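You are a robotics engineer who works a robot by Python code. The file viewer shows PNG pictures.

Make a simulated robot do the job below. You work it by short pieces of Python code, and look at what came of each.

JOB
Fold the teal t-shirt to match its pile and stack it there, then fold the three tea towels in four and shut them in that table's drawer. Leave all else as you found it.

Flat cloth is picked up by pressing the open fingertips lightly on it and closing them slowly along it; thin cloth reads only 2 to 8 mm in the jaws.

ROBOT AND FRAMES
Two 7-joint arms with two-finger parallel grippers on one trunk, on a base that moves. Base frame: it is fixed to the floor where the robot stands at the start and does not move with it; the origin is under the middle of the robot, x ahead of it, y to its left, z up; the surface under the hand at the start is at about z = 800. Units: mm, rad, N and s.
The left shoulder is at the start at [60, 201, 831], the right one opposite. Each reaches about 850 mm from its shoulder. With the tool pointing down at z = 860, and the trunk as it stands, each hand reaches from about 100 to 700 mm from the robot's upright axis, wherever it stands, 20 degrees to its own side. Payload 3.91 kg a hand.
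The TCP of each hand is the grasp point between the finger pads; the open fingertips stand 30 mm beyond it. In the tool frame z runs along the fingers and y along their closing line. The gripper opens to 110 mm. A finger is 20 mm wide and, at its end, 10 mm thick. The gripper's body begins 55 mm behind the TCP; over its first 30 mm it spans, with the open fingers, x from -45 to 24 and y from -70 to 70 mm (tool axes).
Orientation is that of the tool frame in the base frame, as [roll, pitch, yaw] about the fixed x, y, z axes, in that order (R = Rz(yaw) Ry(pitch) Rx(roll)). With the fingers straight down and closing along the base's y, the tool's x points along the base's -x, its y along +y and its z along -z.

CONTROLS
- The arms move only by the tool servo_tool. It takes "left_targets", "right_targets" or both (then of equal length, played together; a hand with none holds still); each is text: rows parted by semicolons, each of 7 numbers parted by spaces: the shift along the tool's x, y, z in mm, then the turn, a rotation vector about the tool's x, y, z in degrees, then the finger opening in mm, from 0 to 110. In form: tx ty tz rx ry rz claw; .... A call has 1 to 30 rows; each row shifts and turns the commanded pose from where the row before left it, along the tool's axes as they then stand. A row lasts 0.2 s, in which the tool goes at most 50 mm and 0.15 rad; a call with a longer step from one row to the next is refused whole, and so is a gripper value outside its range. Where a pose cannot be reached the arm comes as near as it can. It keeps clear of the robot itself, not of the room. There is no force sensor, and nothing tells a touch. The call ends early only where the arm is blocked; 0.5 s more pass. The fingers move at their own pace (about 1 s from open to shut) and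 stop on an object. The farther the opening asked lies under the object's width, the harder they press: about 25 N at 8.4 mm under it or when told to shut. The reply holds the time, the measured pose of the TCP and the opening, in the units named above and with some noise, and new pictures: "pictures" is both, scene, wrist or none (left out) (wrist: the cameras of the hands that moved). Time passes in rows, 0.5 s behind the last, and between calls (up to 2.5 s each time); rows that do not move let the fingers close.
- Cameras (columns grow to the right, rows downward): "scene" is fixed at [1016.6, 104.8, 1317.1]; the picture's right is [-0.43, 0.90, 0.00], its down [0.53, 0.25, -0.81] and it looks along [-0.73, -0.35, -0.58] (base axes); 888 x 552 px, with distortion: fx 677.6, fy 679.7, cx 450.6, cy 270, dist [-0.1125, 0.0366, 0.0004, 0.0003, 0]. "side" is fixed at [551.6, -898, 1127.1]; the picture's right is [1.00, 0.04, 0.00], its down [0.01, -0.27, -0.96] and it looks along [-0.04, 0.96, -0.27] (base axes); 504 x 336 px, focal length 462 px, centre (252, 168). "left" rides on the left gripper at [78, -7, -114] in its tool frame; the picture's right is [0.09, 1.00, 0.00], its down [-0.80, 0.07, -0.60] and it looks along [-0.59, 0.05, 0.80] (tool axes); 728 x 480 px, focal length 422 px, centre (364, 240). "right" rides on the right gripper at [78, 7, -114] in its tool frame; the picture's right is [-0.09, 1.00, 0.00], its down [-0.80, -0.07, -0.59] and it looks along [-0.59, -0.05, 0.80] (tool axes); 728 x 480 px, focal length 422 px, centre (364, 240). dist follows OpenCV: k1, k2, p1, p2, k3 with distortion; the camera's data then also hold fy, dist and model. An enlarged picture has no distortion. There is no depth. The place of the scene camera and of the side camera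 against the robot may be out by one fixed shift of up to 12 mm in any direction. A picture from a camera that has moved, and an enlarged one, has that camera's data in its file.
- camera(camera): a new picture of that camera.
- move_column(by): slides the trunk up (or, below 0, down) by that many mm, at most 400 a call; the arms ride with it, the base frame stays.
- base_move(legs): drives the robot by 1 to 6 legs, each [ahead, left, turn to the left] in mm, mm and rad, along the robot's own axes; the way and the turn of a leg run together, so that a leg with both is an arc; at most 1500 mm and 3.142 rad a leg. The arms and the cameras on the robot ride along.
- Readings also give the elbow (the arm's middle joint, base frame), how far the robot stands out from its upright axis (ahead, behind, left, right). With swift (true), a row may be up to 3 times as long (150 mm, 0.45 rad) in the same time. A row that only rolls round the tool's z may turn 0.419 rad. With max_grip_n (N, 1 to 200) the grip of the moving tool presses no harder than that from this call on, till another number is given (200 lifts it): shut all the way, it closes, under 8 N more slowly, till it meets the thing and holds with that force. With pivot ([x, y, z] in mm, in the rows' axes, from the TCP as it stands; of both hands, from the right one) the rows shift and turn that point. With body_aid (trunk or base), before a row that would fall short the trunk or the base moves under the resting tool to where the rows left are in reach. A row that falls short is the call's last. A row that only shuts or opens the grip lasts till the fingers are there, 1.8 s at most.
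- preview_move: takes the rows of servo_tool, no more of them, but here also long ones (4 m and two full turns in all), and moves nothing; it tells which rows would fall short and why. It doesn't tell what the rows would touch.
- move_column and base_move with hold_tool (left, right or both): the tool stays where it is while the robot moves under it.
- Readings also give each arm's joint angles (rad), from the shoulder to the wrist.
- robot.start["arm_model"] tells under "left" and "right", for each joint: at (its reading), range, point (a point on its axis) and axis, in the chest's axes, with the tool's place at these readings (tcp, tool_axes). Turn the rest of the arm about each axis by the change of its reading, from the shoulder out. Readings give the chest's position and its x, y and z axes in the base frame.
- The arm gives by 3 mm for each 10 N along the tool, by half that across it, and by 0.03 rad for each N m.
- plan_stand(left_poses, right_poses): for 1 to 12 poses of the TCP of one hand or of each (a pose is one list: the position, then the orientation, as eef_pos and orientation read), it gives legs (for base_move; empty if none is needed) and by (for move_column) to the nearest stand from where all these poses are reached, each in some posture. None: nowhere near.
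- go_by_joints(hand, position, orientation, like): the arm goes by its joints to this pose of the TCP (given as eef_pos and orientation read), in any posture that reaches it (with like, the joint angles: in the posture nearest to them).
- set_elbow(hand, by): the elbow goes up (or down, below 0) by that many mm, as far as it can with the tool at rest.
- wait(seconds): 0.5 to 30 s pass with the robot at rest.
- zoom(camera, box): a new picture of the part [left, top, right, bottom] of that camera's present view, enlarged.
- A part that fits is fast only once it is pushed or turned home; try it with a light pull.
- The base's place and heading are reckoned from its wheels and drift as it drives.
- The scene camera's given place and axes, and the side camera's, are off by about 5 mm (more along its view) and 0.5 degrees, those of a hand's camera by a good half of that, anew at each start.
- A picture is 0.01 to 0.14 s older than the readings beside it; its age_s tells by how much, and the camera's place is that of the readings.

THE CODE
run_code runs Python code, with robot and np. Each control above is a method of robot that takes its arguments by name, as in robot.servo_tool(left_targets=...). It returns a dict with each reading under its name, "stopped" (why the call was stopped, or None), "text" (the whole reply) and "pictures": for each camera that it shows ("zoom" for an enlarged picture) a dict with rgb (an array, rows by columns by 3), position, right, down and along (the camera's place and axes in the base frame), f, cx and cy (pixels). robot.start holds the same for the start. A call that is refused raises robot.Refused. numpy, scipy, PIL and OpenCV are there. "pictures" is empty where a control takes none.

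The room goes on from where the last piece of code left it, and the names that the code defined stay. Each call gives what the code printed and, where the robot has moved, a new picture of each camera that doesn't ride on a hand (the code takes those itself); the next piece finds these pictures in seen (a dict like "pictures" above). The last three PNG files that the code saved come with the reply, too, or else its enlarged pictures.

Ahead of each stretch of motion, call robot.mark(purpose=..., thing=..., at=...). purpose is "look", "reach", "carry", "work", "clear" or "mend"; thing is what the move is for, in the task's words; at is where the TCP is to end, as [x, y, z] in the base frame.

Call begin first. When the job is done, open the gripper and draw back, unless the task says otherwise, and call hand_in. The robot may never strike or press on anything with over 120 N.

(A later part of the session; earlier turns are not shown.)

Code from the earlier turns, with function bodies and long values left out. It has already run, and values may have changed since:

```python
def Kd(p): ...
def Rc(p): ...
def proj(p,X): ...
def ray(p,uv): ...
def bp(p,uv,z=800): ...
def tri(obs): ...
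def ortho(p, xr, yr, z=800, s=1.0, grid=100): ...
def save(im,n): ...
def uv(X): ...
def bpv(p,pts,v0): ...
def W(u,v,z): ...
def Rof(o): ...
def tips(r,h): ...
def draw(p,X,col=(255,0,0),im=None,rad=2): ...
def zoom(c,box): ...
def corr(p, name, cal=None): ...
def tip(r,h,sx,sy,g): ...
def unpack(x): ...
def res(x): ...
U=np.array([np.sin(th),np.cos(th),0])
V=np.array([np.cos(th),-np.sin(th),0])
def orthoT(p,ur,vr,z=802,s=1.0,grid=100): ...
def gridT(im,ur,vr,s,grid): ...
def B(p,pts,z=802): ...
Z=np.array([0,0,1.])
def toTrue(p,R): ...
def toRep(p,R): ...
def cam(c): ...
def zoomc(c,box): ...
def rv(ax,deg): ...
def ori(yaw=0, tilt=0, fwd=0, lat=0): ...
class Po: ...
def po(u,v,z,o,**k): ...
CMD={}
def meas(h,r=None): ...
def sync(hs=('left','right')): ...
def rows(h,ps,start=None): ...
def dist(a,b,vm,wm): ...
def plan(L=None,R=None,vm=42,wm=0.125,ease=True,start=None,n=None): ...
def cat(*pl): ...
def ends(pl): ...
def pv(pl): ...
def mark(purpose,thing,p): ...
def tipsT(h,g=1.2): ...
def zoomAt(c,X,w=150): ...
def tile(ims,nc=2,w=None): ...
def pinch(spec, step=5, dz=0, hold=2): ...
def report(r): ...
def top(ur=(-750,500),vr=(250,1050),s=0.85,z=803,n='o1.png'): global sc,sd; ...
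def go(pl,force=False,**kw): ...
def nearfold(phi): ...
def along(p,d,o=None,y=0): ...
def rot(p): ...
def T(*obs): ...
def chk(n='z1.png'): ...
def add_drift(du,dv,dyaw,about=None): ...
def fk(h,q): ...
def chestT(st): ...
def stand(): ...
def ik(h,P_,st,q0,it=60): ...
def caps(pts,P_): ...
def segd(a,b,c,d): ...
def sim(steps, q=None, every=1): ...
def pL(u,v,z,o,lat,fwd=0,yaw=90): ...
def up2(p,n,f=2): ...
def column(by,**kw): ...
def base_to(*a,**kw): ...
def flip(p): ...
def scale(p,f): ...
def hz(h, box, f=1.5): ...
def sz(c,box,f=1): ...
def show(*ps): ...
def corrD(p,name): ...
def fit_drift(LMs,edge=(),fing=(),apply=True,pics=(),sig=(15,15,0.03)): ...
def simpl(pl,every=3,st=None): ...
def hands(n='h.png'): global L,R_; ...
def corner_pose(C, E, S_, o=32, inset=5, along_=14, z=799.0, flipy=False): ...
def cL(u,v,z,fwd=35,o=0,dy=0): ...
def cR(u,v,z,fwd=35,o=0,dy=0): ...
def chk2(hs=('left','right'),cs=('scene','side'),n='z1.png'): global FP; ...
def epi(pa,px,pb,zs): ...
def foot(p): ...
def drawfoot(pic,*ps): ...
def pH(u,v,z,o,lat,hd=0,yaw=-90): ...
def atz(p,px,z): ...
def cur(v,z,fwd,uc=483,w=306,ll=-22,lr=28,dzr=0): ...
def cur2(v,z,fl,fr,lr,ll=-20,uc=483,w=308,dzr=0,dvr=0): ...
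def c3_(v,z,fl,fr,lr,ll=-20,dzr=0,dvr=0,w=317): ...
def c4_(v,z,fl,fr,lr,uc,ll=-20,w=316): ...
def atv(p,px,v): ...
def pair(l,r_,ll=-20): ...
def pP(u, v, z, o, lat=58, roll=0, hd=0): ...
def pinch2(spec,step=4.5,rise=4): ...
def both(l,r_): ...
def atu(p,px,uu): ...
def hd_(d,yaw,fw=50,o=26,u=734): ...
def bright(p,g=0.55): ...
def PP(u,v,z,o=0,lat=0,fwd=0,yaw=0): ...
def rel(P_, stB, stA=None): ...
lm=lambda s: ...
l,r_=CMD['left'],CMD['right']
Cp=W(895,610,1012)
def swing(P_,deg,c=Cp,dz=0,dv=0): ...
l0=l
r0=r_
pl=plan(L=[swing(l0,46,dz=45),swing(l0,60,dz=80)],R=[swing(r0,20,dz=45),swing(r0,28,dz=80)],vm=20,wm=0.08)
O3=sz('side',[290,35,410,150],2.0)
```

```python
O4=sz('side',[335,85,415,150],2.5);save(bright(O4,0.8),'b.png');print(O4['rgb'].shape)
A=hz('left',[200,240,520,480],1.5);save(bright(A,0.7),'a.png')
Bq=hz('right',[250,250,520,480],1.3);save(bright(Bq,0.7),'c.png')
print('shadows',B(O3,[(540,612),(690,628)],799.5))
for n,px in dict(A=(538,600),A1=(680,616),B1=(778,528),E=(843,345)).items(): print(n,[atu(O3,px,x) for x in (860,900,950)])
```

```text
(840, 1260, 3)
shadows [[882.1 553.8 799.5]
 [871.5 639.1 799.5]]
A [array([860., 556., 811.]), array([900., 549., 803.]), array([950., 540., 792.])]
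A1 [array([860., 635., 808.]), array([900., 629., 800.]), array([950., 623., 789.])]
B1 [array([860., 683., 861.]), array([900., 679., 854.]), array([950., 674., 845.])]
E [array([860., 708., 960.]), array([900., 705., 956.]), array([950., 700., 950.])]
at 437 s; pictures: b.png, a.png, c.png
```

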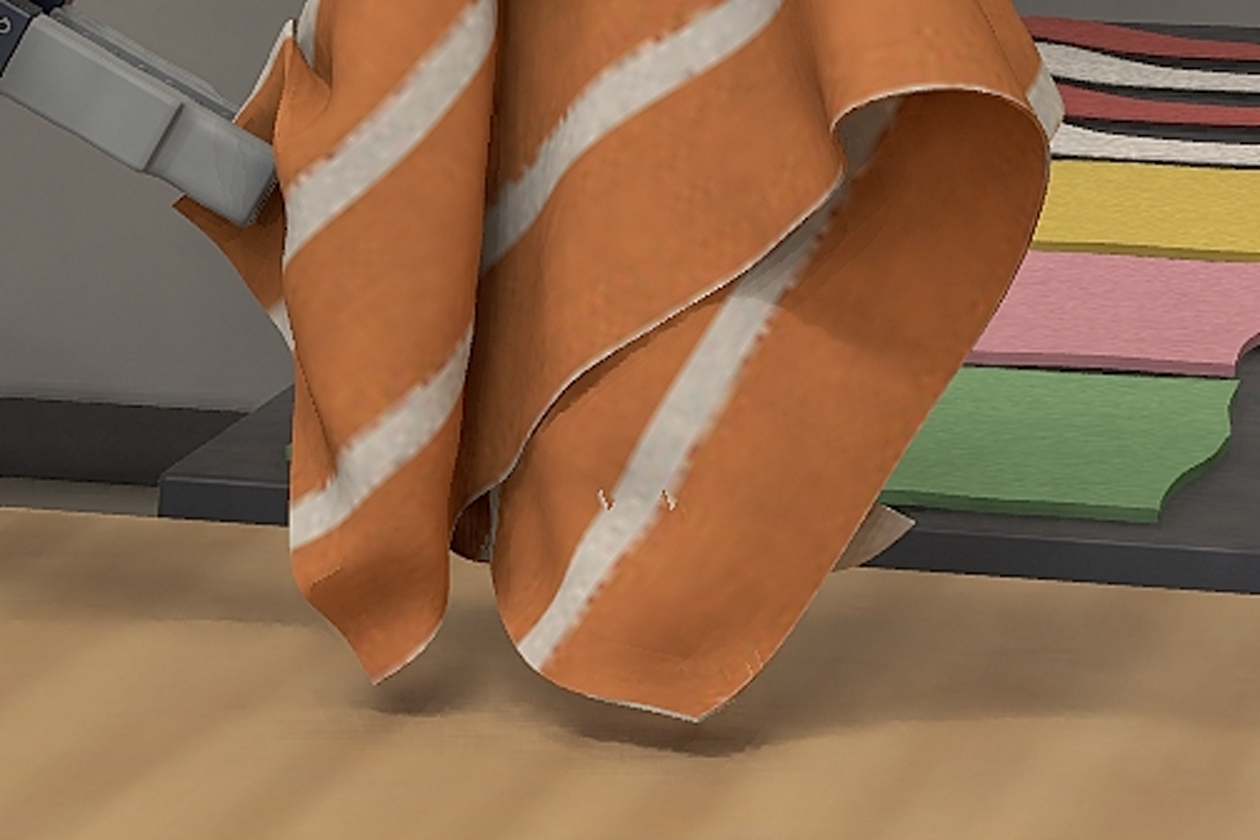

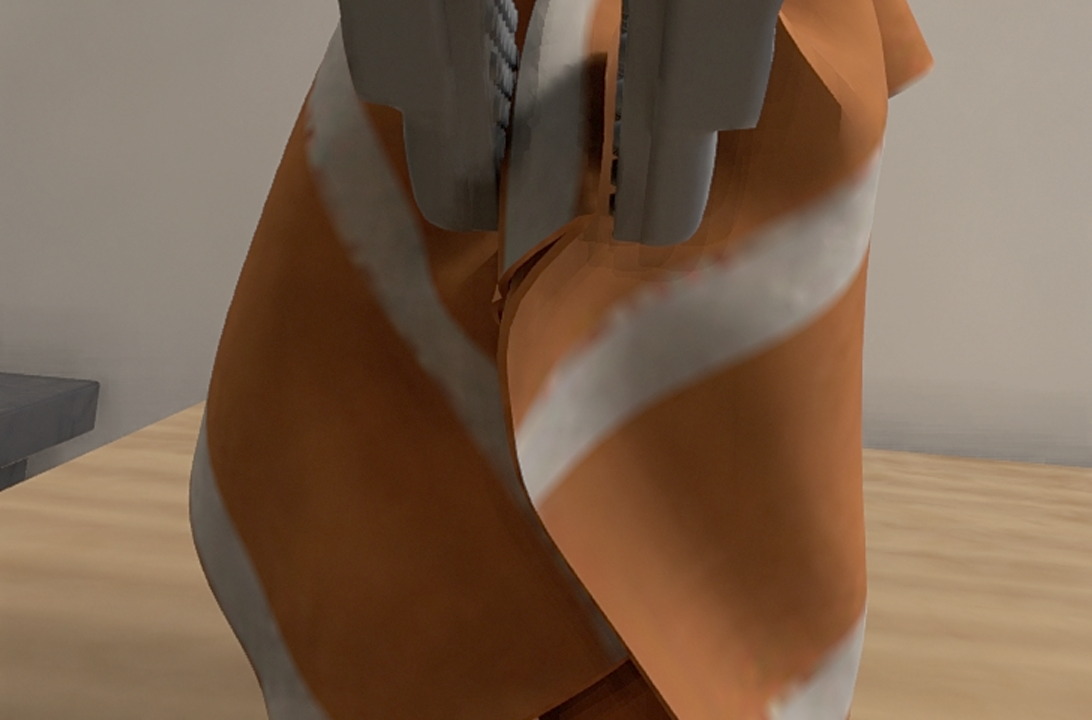

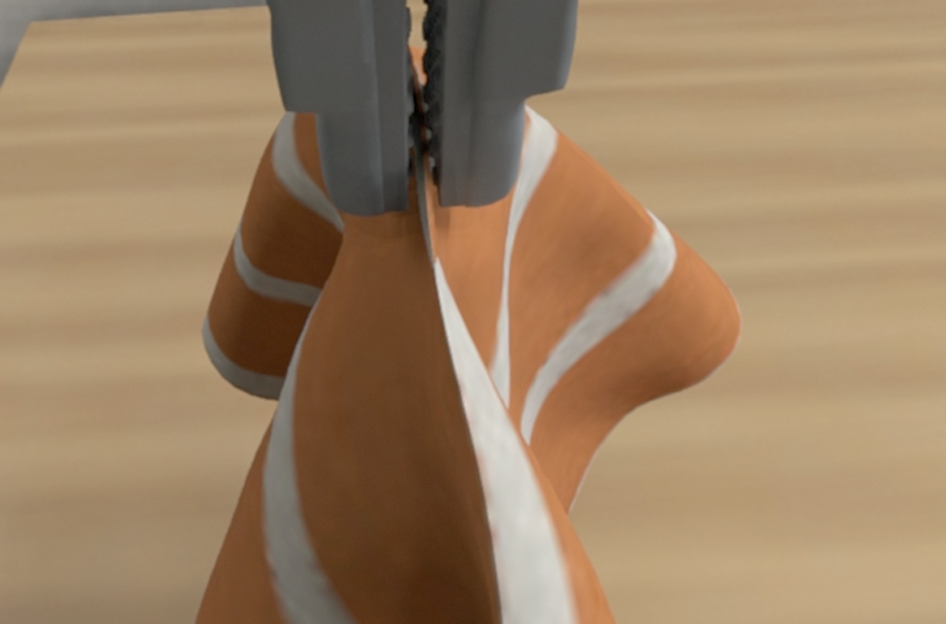

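```python
l,r_=CMD['left'],CMD['right']
lo=Po(l.tip,l.R,36)
Lw=[Po(l.tip-55*l.R[:,2],l.R,40),PP(985,450,1000,40,fwd=35,yaw=-25),PP(1060,520,1020,40,fwd=10,yaw=-60),PP(1075,600,1000,40,yaw=-90)]
Rw=[r_.mv(z=-0.5),r_.mv(z=-6,v=-3),PP(894,575,1050,0,fwd=27),PP(894,530,1005,0,fwd=30)]
pl=cat({'left':[lo,lo],'right':[r_,r_]},plan(L=Lw,R=Rw,start={'left':lo,'right':r_}))
q_=simpl(pl,3);pv(pl)
sim([(stand(),PP(1040,630,960,40,yaw=-90),PP(894,400,830,0,fwd=35)),(stand(),PP(960,660,800,40,yaw=-90),PP(840,630,800,40,yaw=90)),(stand(),PP(1065,520,1280,0,yaw=-90),PP(735,520,1280,0,yaw=90)),(stand(),PP(1065,660,1030,0,yaw=-90),PP(735,660,1030,0,yaw=90)),(stand(),PP(1065,410,815,0,yaw=-90,fwd=40),PP(735,410,815,0,yaw=90,fwd=40))],q=q_);
```

```text
0  l e0 q[-1.1  1.3 -0.6  1.9  0.3 -0.7  0.3] elb[ 826  195 1318] | r e0 q[-0.4  0.7 -0.1  1.4 -0.7  0.9  1. ] elb[ 690  293 1412] | gap 52
3  l e0 q[-1.2  1.2 -0.6  2.1  0.3 -0.8  0.3] elb[ 824  161 1352] | r e0 q[-0.4  0.7 -0.1  1.4 -0.7  0.9  1. ] elb[ 690  294 1412] | gap 62
6  l e0 q[-1.1  0.9 -0.7  2.1 -0.2 -0.4  0.2] elb[ 906  135 1418] | r e0 q[-0.4  0.7 -0.1  1.4 -0.7  0.9  1. ] elb[ 690  293 1412] | gap 79
9  l e0 q[-0.7  0.7 -0.4  2.  -0.5  0.1  0. ] elb[1021  125 1439] | r e0 q[-0.4  0.7 -0.1  1.4 -0.7  0.9  1. ] elb[ 691  292 1412] | gap 63
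12  l e0 q[-0.3  0.7  0.   1.6 -0.5  0.6 -0.5] elb[1103  146 1409] | r e0 q[-0.5  0.7 -0.2  1.4 -0.7  0.8  1.1] elb[ 693  288 1415] | gap 60
15  l e0 q[-0.2  0.9  0.1  1.2 -0.5  1.  -0.9] elb[1110  198 1363] | r e0 q[-0.5  0.7 -0.2  1.5 -0.7  0.8  1.1] elb[ 698  282 1417] | gap 46
18  l e0 q[-0.2  1.1  0.2  0.7 -0.5  1.4 -1.3] elb[1097  253 1293] | r e0 q[-0.6  0.7 -0.3  1.7 -0.8  0.6  1.3] elb[ 713  269 1421] | gap 58
20  l e0 q[-0.2  1.4  0.2  0.3 -0.6  1.6 -1.6] elb[1061  288 1225] | r e0 q[-0.6  0.7 -0.3  1.7 -0.9  0.6  1.4] elb[ 725  260 1422] | gap 74
preview(21): every row is in reach
0  l e12 q[-0.3  1.6  0.2  0.  -0.6  1.6 -1.6] elb[1024  302 1174] | r e0 q[-1.4  1.6 -0.9  2.  -1.  -0.3  2.5] elb[ 942   40 1233] | gap -20
1  l e37 q[-0.3  1.8  0.2  0.  -0.6  1.3 -1.5] elb[ 985  300 1093] | r e0 q[-0.4  1.8 -1.6  0.9 -1.7 -1.3  1.5] elb[ 870  331 1118] | gap 11
2  l e17 q[-0.5  1.  -0.4  0.2 -0.   2.  -1.7] elb[1031  223 1359] | r e0 q[-0.8  1.  -2.   1.  -2.3 -2.   1.3] elb[ 810  247 1383] | gap 114
3  l e39 q[-0.3  1.5 -0.4  0.   0.   1.6 -1.7] elb[1032  296 1207] | r e0 q[-0.4  1.3 -1.7  0.9 -2.  -1.6  1.3] elb[ 811  357 1258] | gap 125
4  l e0 q[-0.2  1.1 -0.2  2.1 -0.1 -0.7 -1.8] elb[1106  244 1304] | r e0 q[-1.3  2.  -1.   2.4 -0.3 -0.9  0.3] elb[ 957   69 1103] | gap -3
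at 437 s; pictures: scene, side
```

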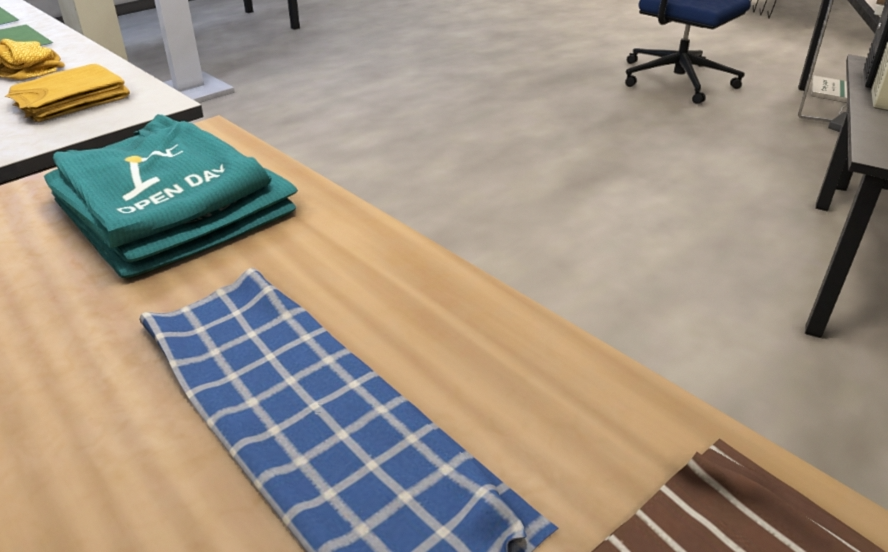

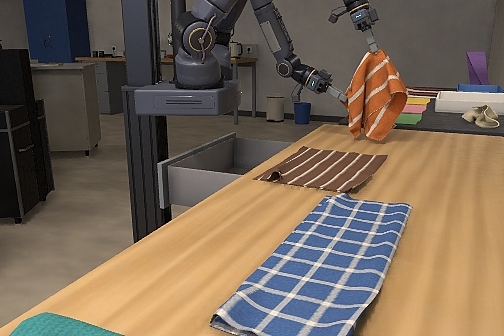

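```python
Lw=[Po(l.tip-55*l.R[:,2],l.R,40),PP(990,445,1000,40,fwd=35,yaw=-25),PP(1100,500,1000,40,fwd=8,yaw=-70)]
Rw=[r_.mv(z=-0.5),r_.mv(z=-8,v=-3),PP(890,535,1005,0,fwd=18)]
pl=cat({'left':[lo,lo],'right':[r_,r_]},plan(L=Lw,R=Rw,start={'left':lo,'right':r_}))
q_=simpl(pl,4)
mark('mend','orange tea towel',Rw[-1])
go(pl);hands()
O3=sz('side',[290,45,410,160],2.0);save(bright(O3,0.7),'b.png')
```

```text
0  l e0 q[-1.1  1.3 -0.6  1.9  0.3 -0.7  0.3] elb[ 826  195 1318] | r e0 q[-0.4  0.7 -0.1  1.4 -0.7  0.9  1. ] elb[ 690  293 1412] | gap 52
4  l e0 q[-1.2  1.1 -0.7  2.1  0.1 -0.7  0.3] elb[ 842  148 1377] | r e0 q[-0.4  0.7 -0.1  1.4 -0.7  0.9  1. ] elb[ 690  294 1412] | gap 88
8  l e0 q[-0.9  0.7 -0.6  2.  -0.4 -0.   0.1] elb[ 978  122 1441] | r e0 q[-0.4  0.7 -0.1  1.4 -0.7  0.9  1. ] elb[ 691  294 1411] | gap 70
12  l e0 q[-0.3  0.6  0.   1.8 -0.6  0.5 -0.5] elb[1111  131 1416] | r e0 q[-0.4  0.7 -0.1  1.4 -0.6  0.9  1. ] elb[ 691  297 1409] | gap 83
16  l e0 q[-0.1  0.8  0.2  1.4 -0.6  1.  -1. ] elb[1140  178 1366] | r e0 q[-0.4  0.7 -0.1  1.6 -0.6  0.8  1.1] elb[ 695  296 1409] | gap 87
17  l e0 q[-0.1  0.8  0.2  1.3 -0.6  1.  -1.1] elb[1139  185 1360] | r e0 q[-0.4  0.7 -0.1  1.6 -0.6  0.8  1.1] elb[ 696  296 1408] | gap 87
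t 441.4 stopped None | chest [ 792.6  -20.7 1142.6] hd 17.0
  left tip(u,v,z)=[1099.6  498.9 1001. ] dir=[ 0.001  0.136 -0.991] y=[0.342 0.931 0.128] o=40.4 err [-0.4 -1.1  1. ] elb [1128.5  232.2 1367.1] q [-0.12  0.84  0.14  1.3  -0.52  1.   -1.09]
  right tip(u,v,z)=[ 891.9  535.  1005.1] dir=[ 0.003  0.31  -0.951] y=[ 1.    -0.001  0.002] o=2.8 err [1.9 0.  0.1] elb [ 688.9  323.4 1409.3] q [-0.44  0.74 -0.14  1.59 -0.64  0.77  1.08]
at 441 s; pictures: scene, side, h.png, b.png
```

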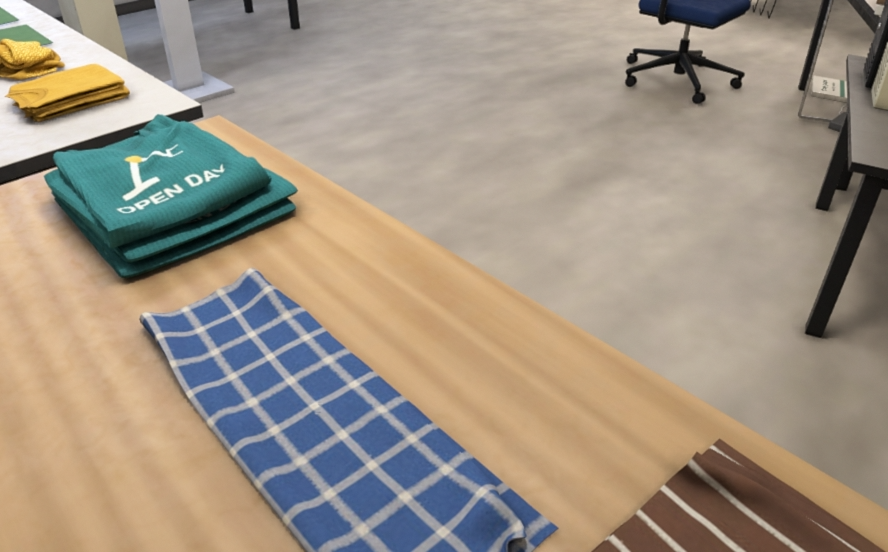

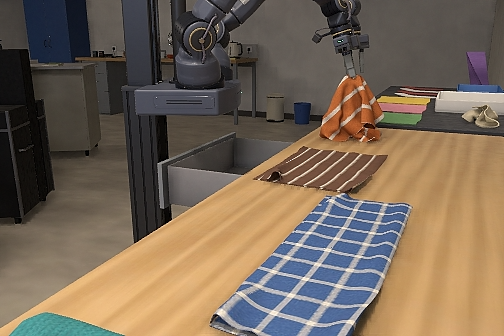

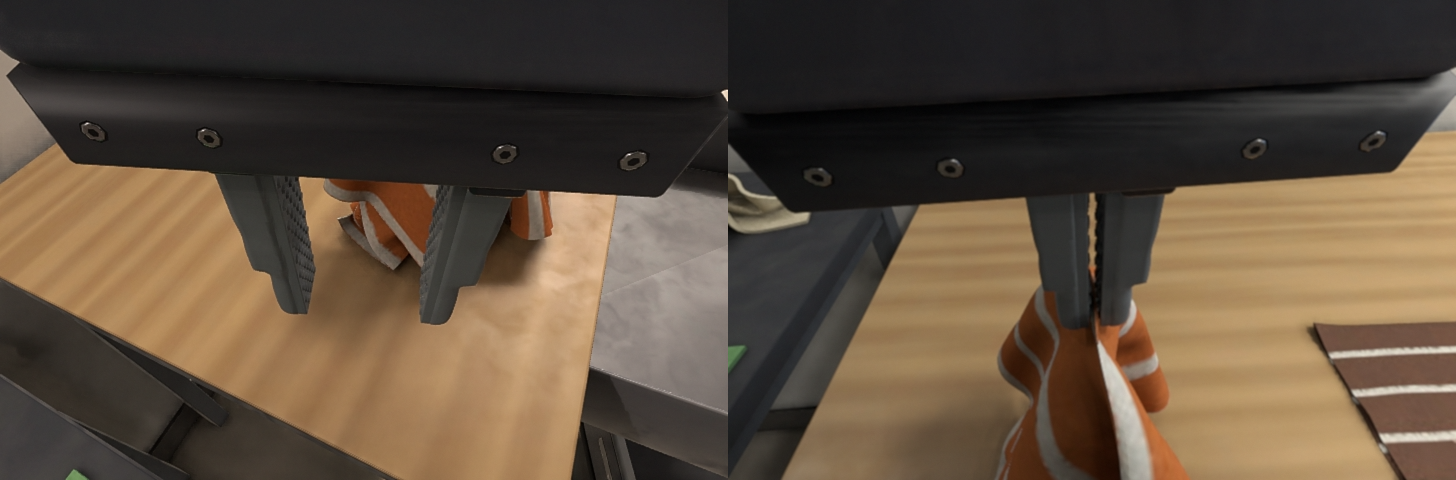

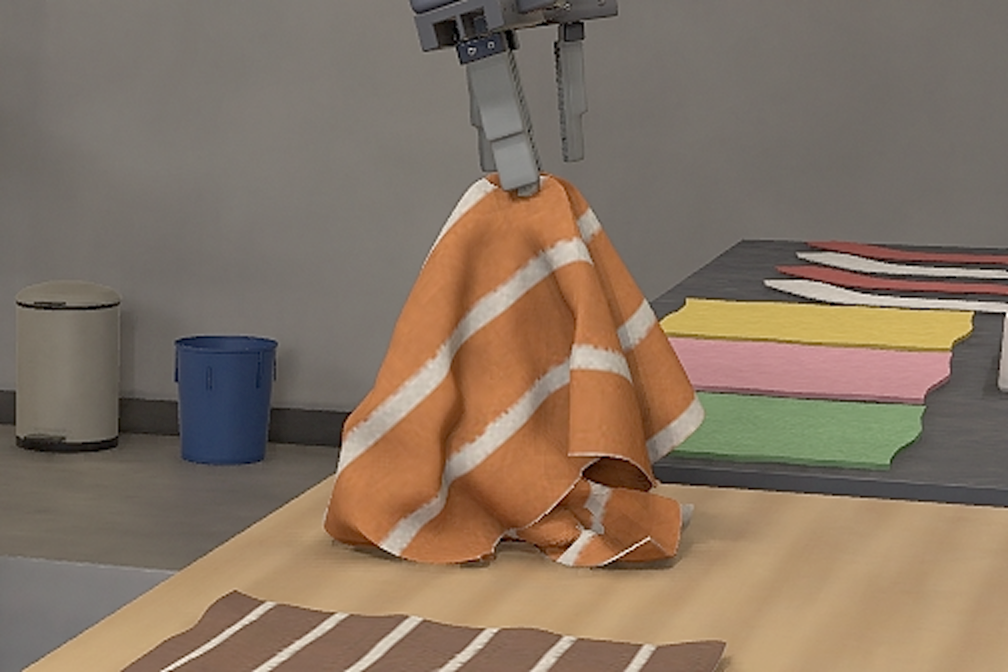

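```python
O4=sz('side',[335,115,395,150],2.5);save(bright(O4,0.8),'b.png')
A=hz('left',[300,170,570,300],1.8);save(bright(A,0.7),'a.png');print(O4['rgb'].shape,A['rgb'].shape)
```

```text
(840, 1260, 3) (864, 1310, 3)
at 441 s; pictures: b.png, a.png
```

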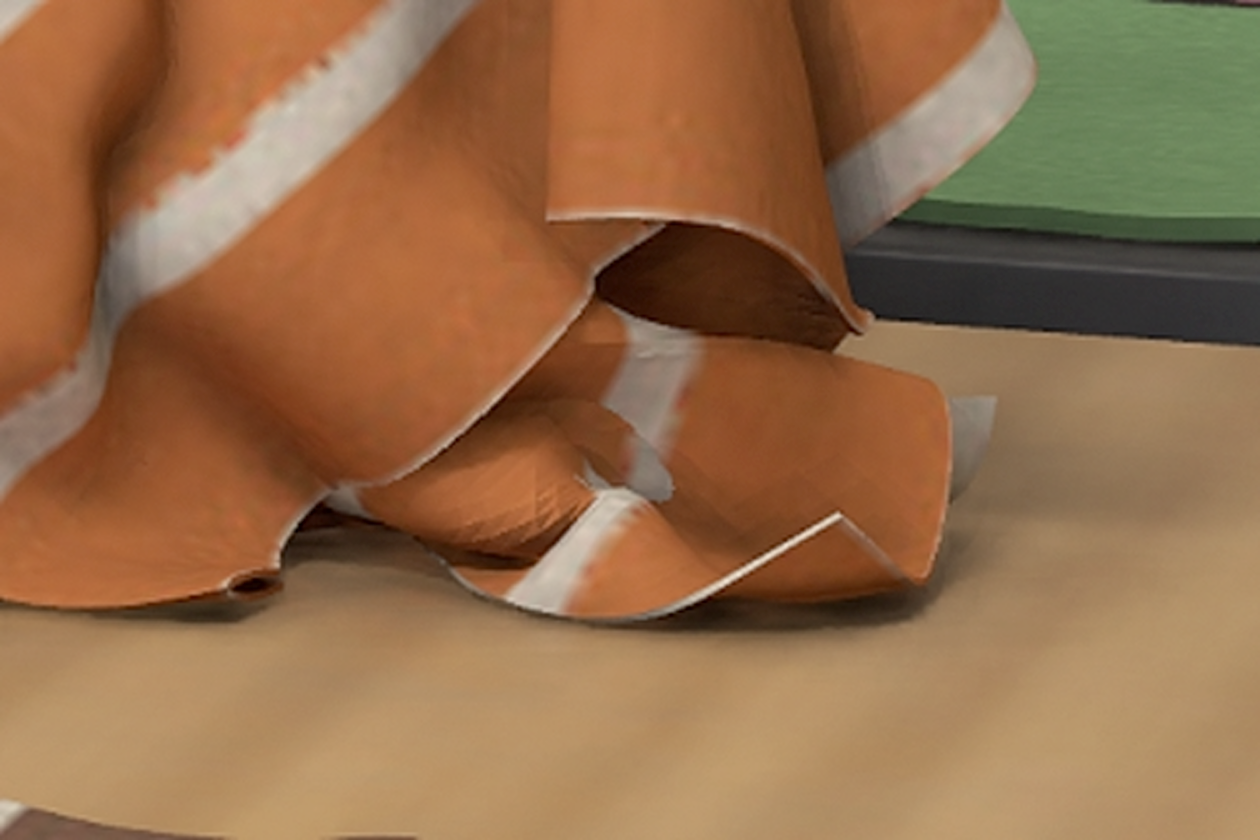

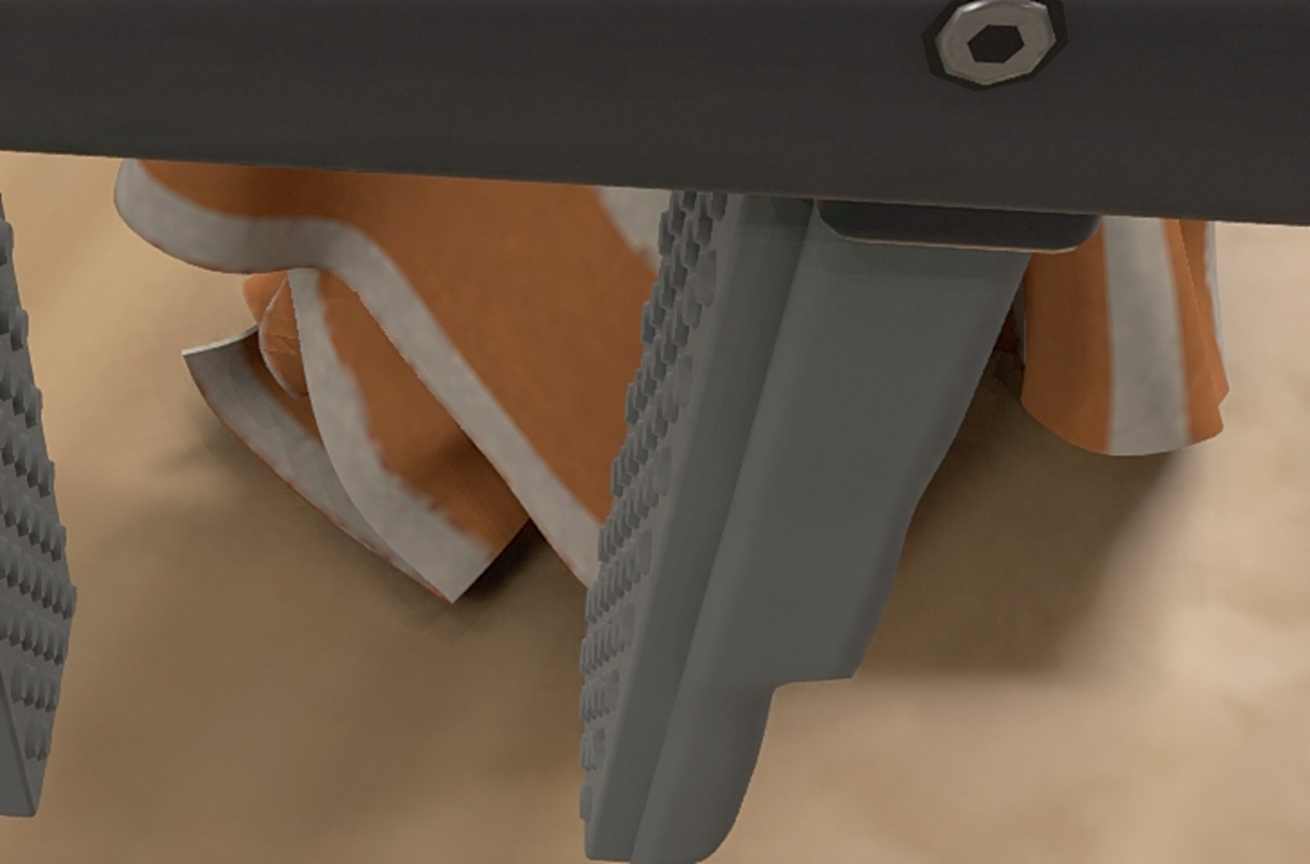

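```python
r_=CMD['right']
Rw=[PP(885,465,935,0,fwd=15),PP(875,405,845,0,fwd=10)]
pl=plan(R=Rw,vm=22)
e_=pl['right'][-1]
q_=simpl(pl,3)
mark('mend','orange tea towel',e_)
go(pl);hands()
O3=sz('side',[285,90,395,160],2.2);save(bright(O3,0.7),'b.png')
```

```text
0  l e0 q[-0.1  0.8  0.1  1.3 -0.5  1.  -1.1] elb[1133  186 1364] | r e0 q[-0.4  0.7 -0.1  1.6 -0.6  0.7  1.1] elb[ 699  294 1410] | gap 85
3  l e0 q[-0.1  0.8  0.1  1.3 -0.5  1.  -1.1] elb[1133  186 1364] | r e0 q[-0.5  0.8 -0.2  1.8 -0.7  0.6  1.2] elb[ 715  290 1408] | gap 87
6  l e0 q[-0.1  0.8  0.1  1.3 -0.5  1.  -1.1] elb[1133  186 1364] | r e0 q[-0.5  0.9 -0.2  1.9 -0.7  0.5  1.3] elb[ 741  293 1395] | gap 111
9  l e0 q[-0.1  0.8  0.1  1.3 -0.5  1.  -1.1] elb[1133  186 1364] | r e0 q[-0.6  1.  -0.3  1.9 -0.7  0.3  1.4] elb[ 775  300 1371] | gap 134
10  l e0 q[-0.1  0.8  0.1  1.3 -0.5  1.  -1.1] elb[1133  186 1364] | r e0 q[-0.6  1.  -0.3  1.9 -0.7  0.3  1.4] elb[ 780  301 1367] | gap 137
t 444.0 stopped None | chest [ 792.7  -20.8 1142.6] hd 17.0
  left tip(u,v,z)=[1099.4  499.3 1001.1] dir=[ 0.001  0.136 -0.991] y=[0.342 0.931 0.128] o=40.4 err [-0.6 -0.7  1.1] elb [1125.8  232.5 1364.2] q [-0.12  0.84  0.14  1.3  -0.52  1.   -1.09]
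  right tip(u,v,z)=[876.2 405.2 845.1] dir=[ 0.001  0.175 -0.985] y=[1.    0.    0.001] o=2.8 err [1.2 0.2 0.1] elb [ 772.8  330.  1369.7] q [-0.58  1.   -0.29  1.93 -0.72  0.3   1.43]
at 444 s; pictures: scene, side, h.png, b.png
```

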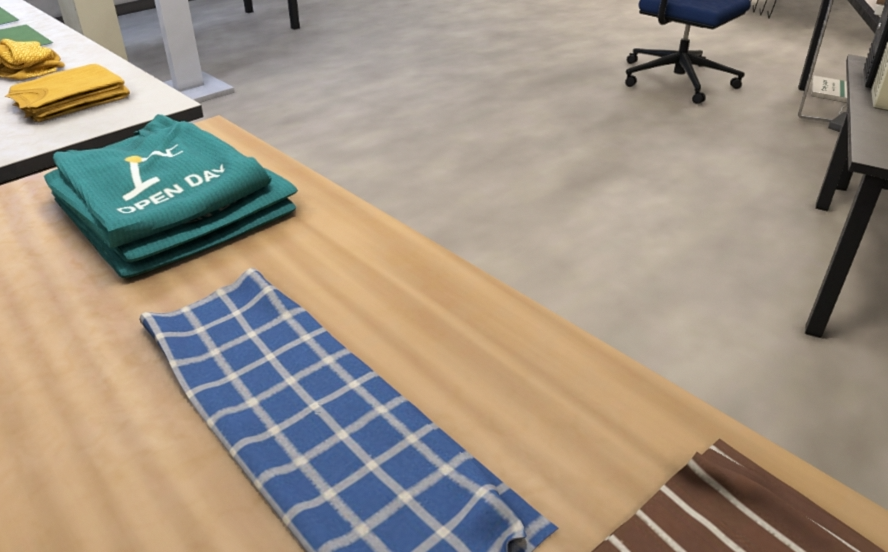

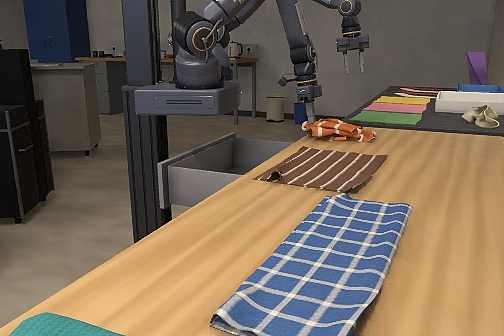

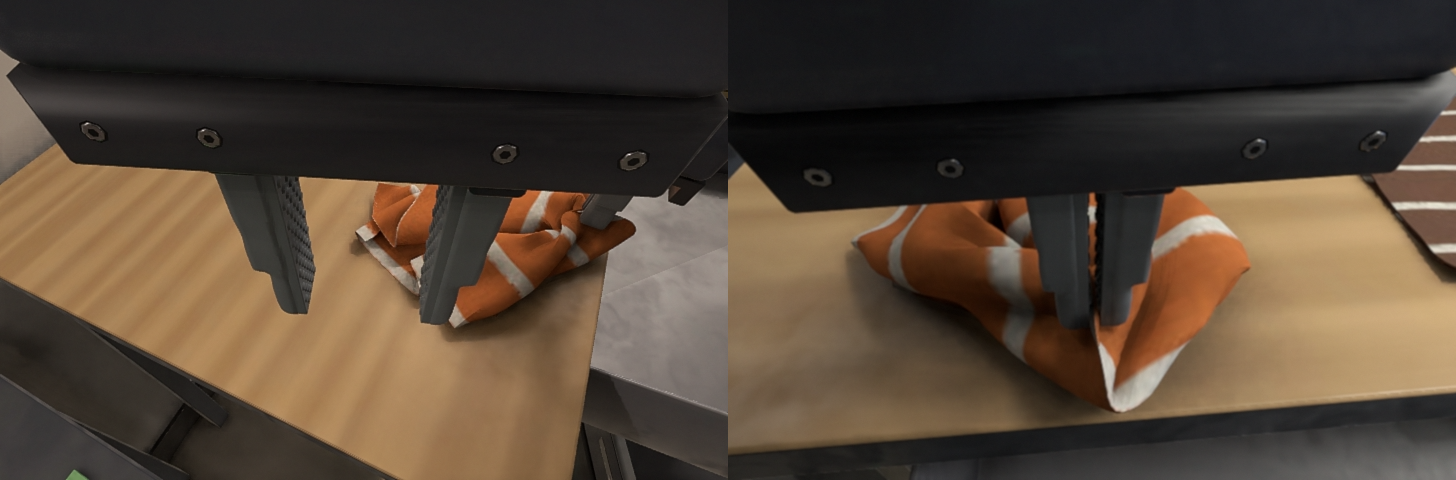

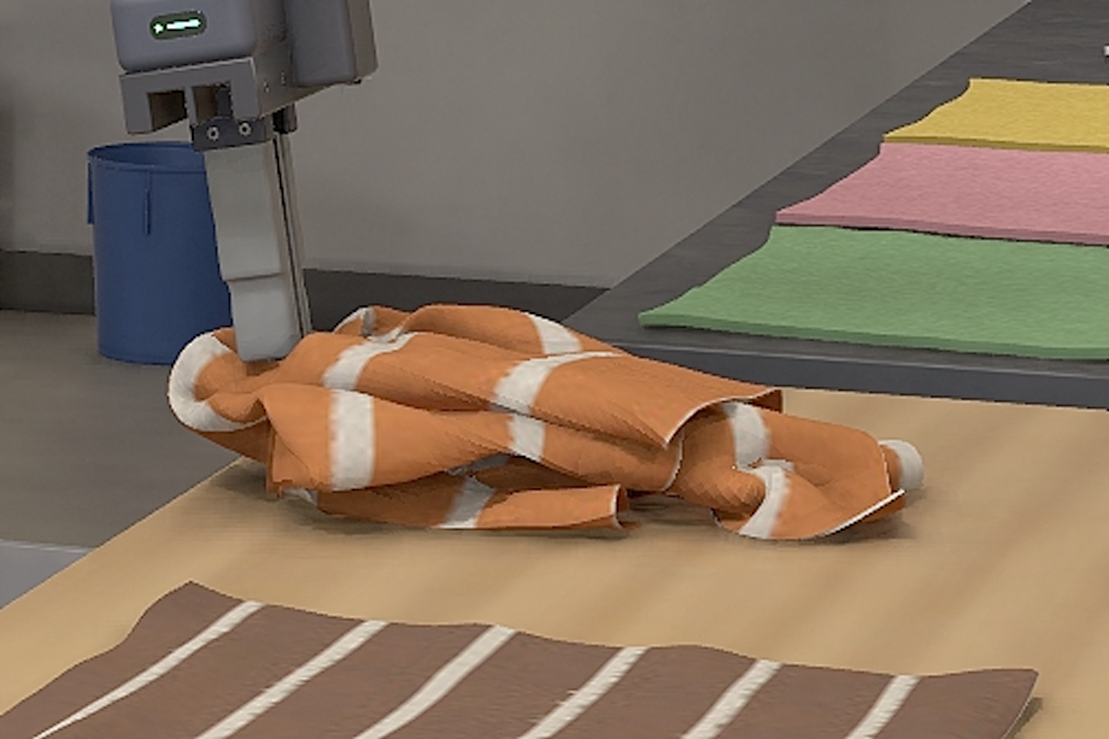

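```python
def simw(st,Ls,Rs,q=None,start=None,every=4):
    pl=plan(L=Ls,R=Rs,start=start or CMD)
    return sim([(st,a,b) for a,b in zip(pl['left'],pl['right'])],q=q,every=every)
st2=(880,-10,0,1142.6)
Lh=PP(1010,590,960,40,yaw=-90,fwd=10);Rh=PP(750,590,960,40,yaw=90,fwd=10)
Lr=rel(Lh,st2);Rr=rel(Rh,st2);print(Lr,Rr)
q1=simw(stand(),[CMD['left'].mv(z=-1),Lr],[CMD['right'].mv(z=60,o=40),Rr])
print('at new stand')
q2=simw(st2,[PP(915,625,805,40,yaw=-90,lat=-12,fwd=5),PP(1000,560,1000,0,yaw=-90,fwd=15),PP(1065,400,1290,0,yaw=-90,fwd=35),PP(1065,450,1210,0,yaw=-90,fwd=35),PP(1065,650,1030,0,yaw=-90,fwd=35),PP(1065,500,930,0,yaw=-90,fwd=35),PP(1065,410,815,0,yaw=-90,fwd=35)],
 [PP(830,612,805,40,yaw=90,lat=12,fwd=5),PP(780,560,1000,0,yaw=90,fwd=15),PP(735,400,1290,0,yaw=90,fwd=35),PP(735,450,1210,0,yaw=90,fwd=35),PP(735,650,1030,0,yaw=90,fwd=35),PP(735,500,930,0,yaw=90,fwd=35),PP(735,410,815,0,yaw=90,fwd=35)],q=q1,start={'left':Lh,'right':Rh},every=3)
```

```text
tip(u,v,z)=[1116.9  500.5  960. ] dir=[ 0.058  0.164 -0.985] y=[0.331 0.927 0.174] o=40.0 tip(u,v,z)=[872. 588. 960.] dir=[ 0.058  0.164 -0.985] y=[-0.331 -0.927 -0.174] o=40.0
0  l e0 q[-0.1  0.8  0.1  1.3 -0.5  1.  -1.1] elb[1133  186 1364] | r e0 q[-0.6  0.9 -0.3  1.9 -0.7  0.4  1.4] elb[ 764  294 1383] | gap 135
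4  l e0 q[-0.1  0.8  0.1  1.3 -0.5  1.  -1.1] elb[1132  187 1363] | r e0 q[-0.5  0.8 -0.1  2.  -0.7  0.6  1.1] elb[ 708  291 1410] | gap 117
8  l e0 q[-0.1  0.9  0.1  1.3 -0.5  1.  -1.1] elb[1131  189 1362] | r e0 q[-0.3  0.7  0.1  1.9 -0.8  0.7  0.5] elb[ 675  309 1405] | gap 113
12  l e0 q[-0.1  0.9  0.1  1.3 -0.6  0.9 -1.1] elb[1131  191 1360] | r e0 q[-0.1  0.8  0.2  1.7 -0.8  0.8 -0. ] elb[ 650  336 1385] | gap 120
16  l e0 q[-0.1  0.9  0.1  1.3 -0.6  0.9 -1.1] elb[1132  195 1355] | r e0 q[ 0.   0.9  0.3  1.5 -0.8  0.9 -0.7] elb[ 635  370 1348] | gap 147
18  l e0 q[-0.1  0.9  0.1  1.4 -0.6  0.9 -1.1] elb[1132  197 1353] | r e0 q[ 0.1  0.9  0.4  1.4 -0.8  1.  -0.9] elb[ 633  383 1330] | gap 160
at new stand
0  l e0 q[-0.1  1.   0.1  1.3 -0.6  0.8 -1.1] elb[1119  324 1335] | r e0 q[ 0.1  1.   0.4  1.3 -0.9  0.9 -0.9] elb[ 600  329 1314] | gap 141
3  l e0 q[-0.1  1.3  0.1  1.1 -0.5  0.8 -1.1] elb[1090  370 1246] | r e0 q[ 0.1  1.3  0.4  1.1 -0.8  0.8 -0.9] elb[ 625  370 1232] | gap 51
6  l e0 q[-0.   1.4  0.2  1.  -0.5  0.8 -1.2] elb[1091  379 1211] | r e0 q[ 0.1  1.4  0.4  1.1 -0.8  0.8 -1. ] elb[ 624  377 1200] | gap 27
9  l e0 q[-0.1  1.1  0.1  1.2 -0.6  0.7 -1. ] elb[1102  353 1288] | r e0 q[ 0.   1.1  0.4  1.3 -0.9  0.8 -0.9] elb[ 619  356 1270] | gap 62
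12  l e0 q[-0.2  0.8  0.1  1.5 -0.6  0.8 -1. ] elb[1123  290 1375] | r e0 q[-0.   0.9  0.4  1.5 -0.9  0.9 -0.8] elb[ 605  304 1352] | gap 114
15  l e0 q[-0.2  0.5  0.1  1.7 -0.6  0.8 -0.9] elb[1147  215 1429] | r e0 q[-0.   0.6  0.4  1.6 -0.9  0.9 -0.8] elb[ 588  238 1408] | gap 147
18  l e0 q[-0.3  0.2  0.1  1.8 -0.6  0.9 -1. ] elb[1178  116 1459] | r e0 q[-0.   0.3  0.5  1.8 -0.7  1.  -0.8] elb[ 569  143 1448] | gap 186
21  l e0 q[-0.3 -0.   0.1  1.8 -0.6  1.1 -1. ] elb[1201   35 1458] | r e0 q[-0.   0.   0.5  1.8 -0.6  1.1 -0.9] elb[ 563   55 1460] | gap 216
24  l e0 q[-0.3 -0.2  0.2  1.8 -0.6  1.2 -1. ] elb[1213   -4 1449] | r e0 q[-0.  -0.1  0.6  1.8 -0.6  1.2 -0.9] elb[ 562    8 1457] | gap 230
27  l e0 q[-0.3 -0.1  0.1  1.9 -0.7  0.9 -1. ] elb[1202   29 1457] | r e0 q[ 0.   0.   0.5  1.9 -0.7  0.9 -0.8] elb[ 563   49 1460] | gap 230
30  l e0 q[-0.2  0.2  0.   1.9 -0.8  0.7 -0.9] elb[1183  111 1459] | r e0 q[ 0.   0.3  0.5  1.9 -0.9  0.8 -0.7] elb[ 564  136 1448] | gap 230
33  l e0 q[-0.2  0.5  0.   1.7 -0.8  0.5 -0.9] elb[1162  204 1431] | r e0 q[ 0.   0.6  0.4  1.6 -1.1  0.7 -0.7] elb[ 575  226 1411] | gap 230
36  l e0 q[-0.1  0.7 -0.   1.5 -0.8  0.5 -0.9] elb[1149  262 1395] | r e0 q[ 0.   0.7  0.3  1.5 -1.2  0.6 -0.6] elb[ 587  278 1373] | gap 230
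39  l e0 q[-0.2  0.7 -0.2  1.7 -1.   0.2 -0.7] elb[1121  260 1403] | r e0 q[-0.   0.7  0.2  1.7 -1.4  0.5 -0.3] elb[ 598  274 1381] | gap 230
42  l e0 q[-0.8  0.9 -0.9  2.1 -0.9 -0.3 -0.4] elb[ 974  242 1398] | r e0 q[-0.1  0.7  0.1  2.1 -2.1  0.5  0.4] elb[ 604  264 1392] | gap 216
45  l e0 q[-0.8  1.2 -1.   2.3 -0.6 -0.7 -0.6] elb[ 899  265 1327] | r e0 q[ 0.1  0.9  0.2  2.2 -2.5  0.7  0.8] elb[ 586  305 1342] | gap 167
48  l e0 q[-0.8  1.5 -0.9  2.3 -0.3 -0.9 -0.6] elb[ 865  286 1247] | r e0 q[ 0.2  1.1  0.2  2.3 -2.7  1.   0.9] elb[ 581  346 1269] | gap 130
at 444 s; pictures: none, as the robot has not moved
```

```python
r_=CMD['right'];ro=Po(r_.tip,r_.R,26);l=CMD['left']
pl=cat({'left':[l,l],'right':[ro,ro]},plan(L=[l.mv(z=-8),Lr],R=[Po(ro.tip+Z*55,rv(Z,10)@ro.R,34),Rr],start={'left':l,'right':ro}))
mark('mend','orange tea towel',Rh)
r=go(pl)
if r and not r['stopped']: base_to(*st2[:3])
hands()
O3=sz('side',[285,90,395,160],2.2);save(bright(O3,0.7),'b.png')
```

```text
t 448.8 stopped None | chest [ 792.4  -20.4 1143. ] hd 17.0
  left tip(u,v,z)=[1116.8  499.5  960.6] dir=[ 0.059  0.166 -0.984] y=[0.335 0.926 0.176] o=40.4 err [-0.1 -1.1  0.6] elb [1126.   241.  1356.1] q [-0.12  0.88  0.09  1.36 -0.59  0.87 -1.05]
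  right tip(u,v,z)=[873.4 589.7 961.1] dir=[ 0.056  0.164 -0.985] y=[-0.334 -0.926 -0.174] o=39.0 err [1.3 1.7 1.1] elb [ 624.3  407.9 1331. ] q [ 0.05  0.92  0.37  1.35 -0.85  0.97 -0.92]
leg [25.316 84.987 -0.343]
t 450.6 stopped None | chest [ 879.9  -10.9 1143.1] hd -2.8
  left tip(u,v,z)=[1008.6  589.8  961.4] dir=[ 0.002  0.174 -0.985] y=[-0.     0.985  0.174] o=40.4 err [0. 0. 0.] elb [1116.2  355.  1357.6] q [-0.12  0.88  0.09  1.36 -0.59  0.87 -1.05]
  right tip(u,v,z)=[749.8 592.4 960. ] dir=[-0.001  0.173 -0.985] y=[-0.001 -0.985 -0.173] o=39.0 err [0. 0. 0.] elb [ 585.4  336.3 1334.8] q [ 0.05  0.92  0.37  1.35 -0.85  0.97 -0.92]
at 451 s; pictures: scene, side, h.png, b.png
```

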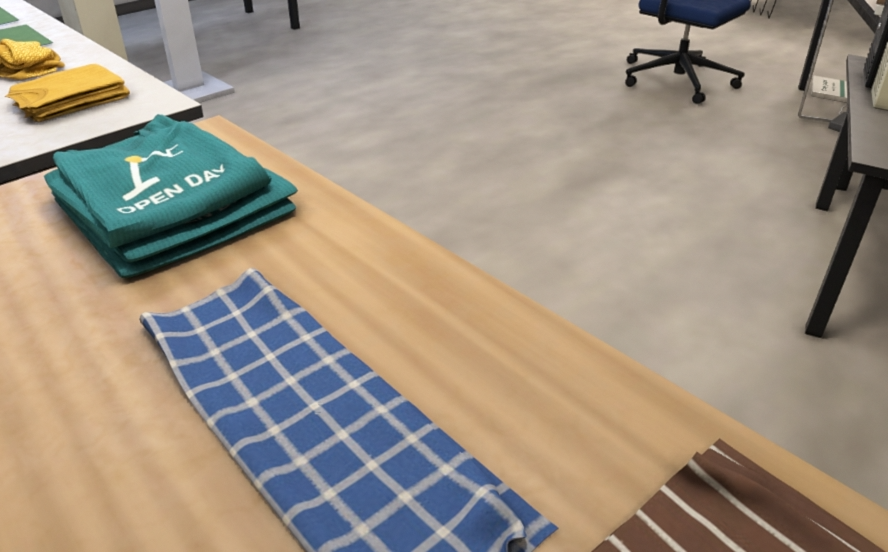

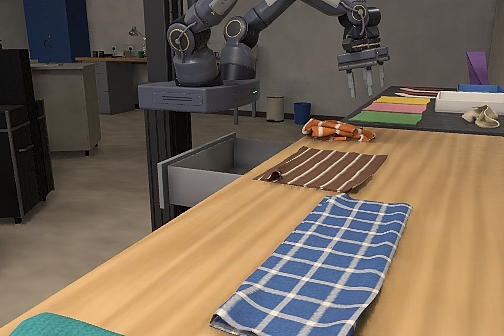

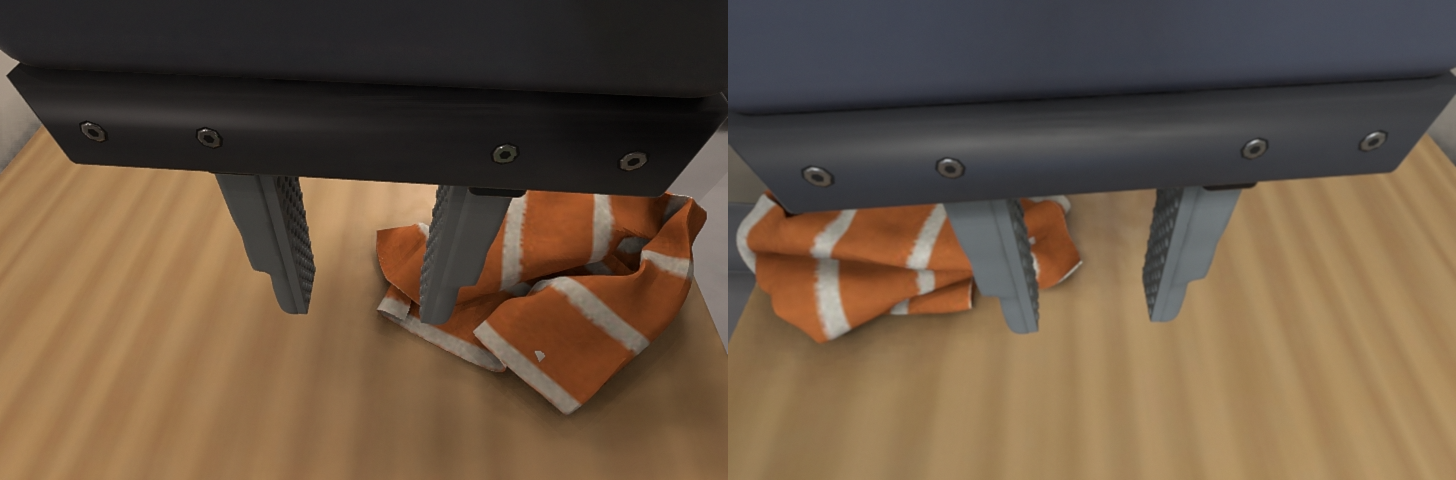

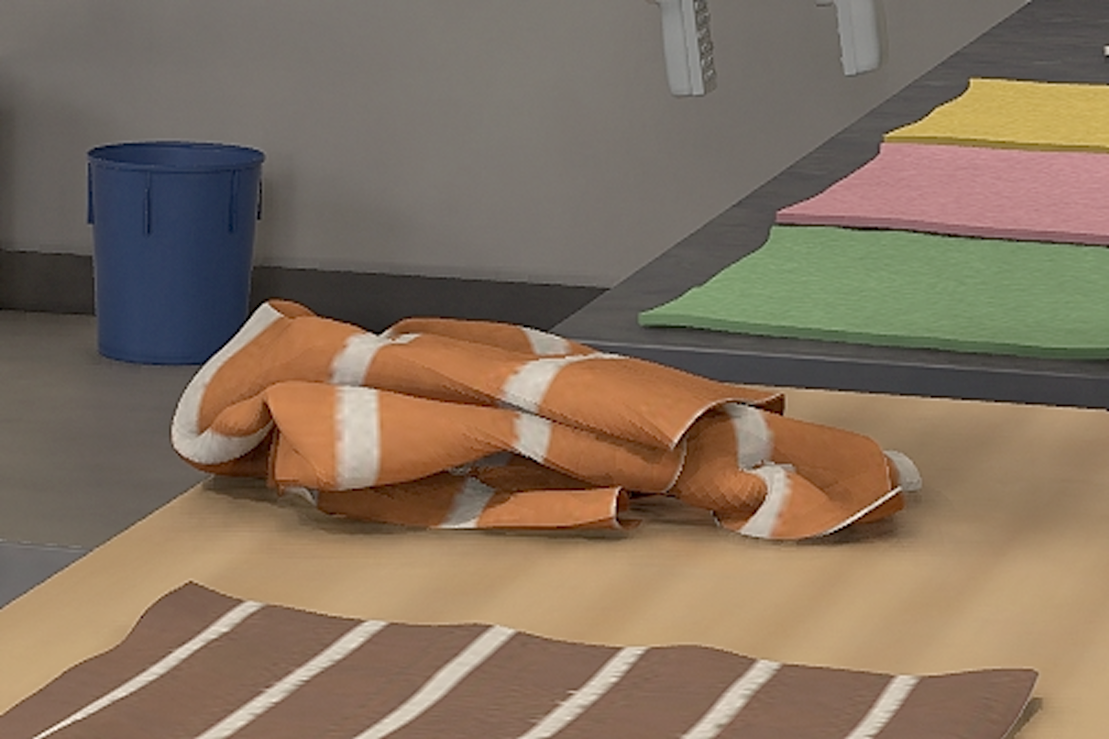

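```python
A=hz('left',[340,200,540,390],1.3);Bq=hz('right',[220,170,400,330],1.3)
save(tile([bright(A,0.7),bright(Bq,0.7)]),'a.png')
O4=sz('side',[345,120,390,150],2);save(bright(O4,0.8),'b.png');print(A['rgb'].shape,O4['rgb'].shape)
```

```text
(624, 946, 3) (672, 1008, 3)
at 451 s; pictures: a.png, b.png
```

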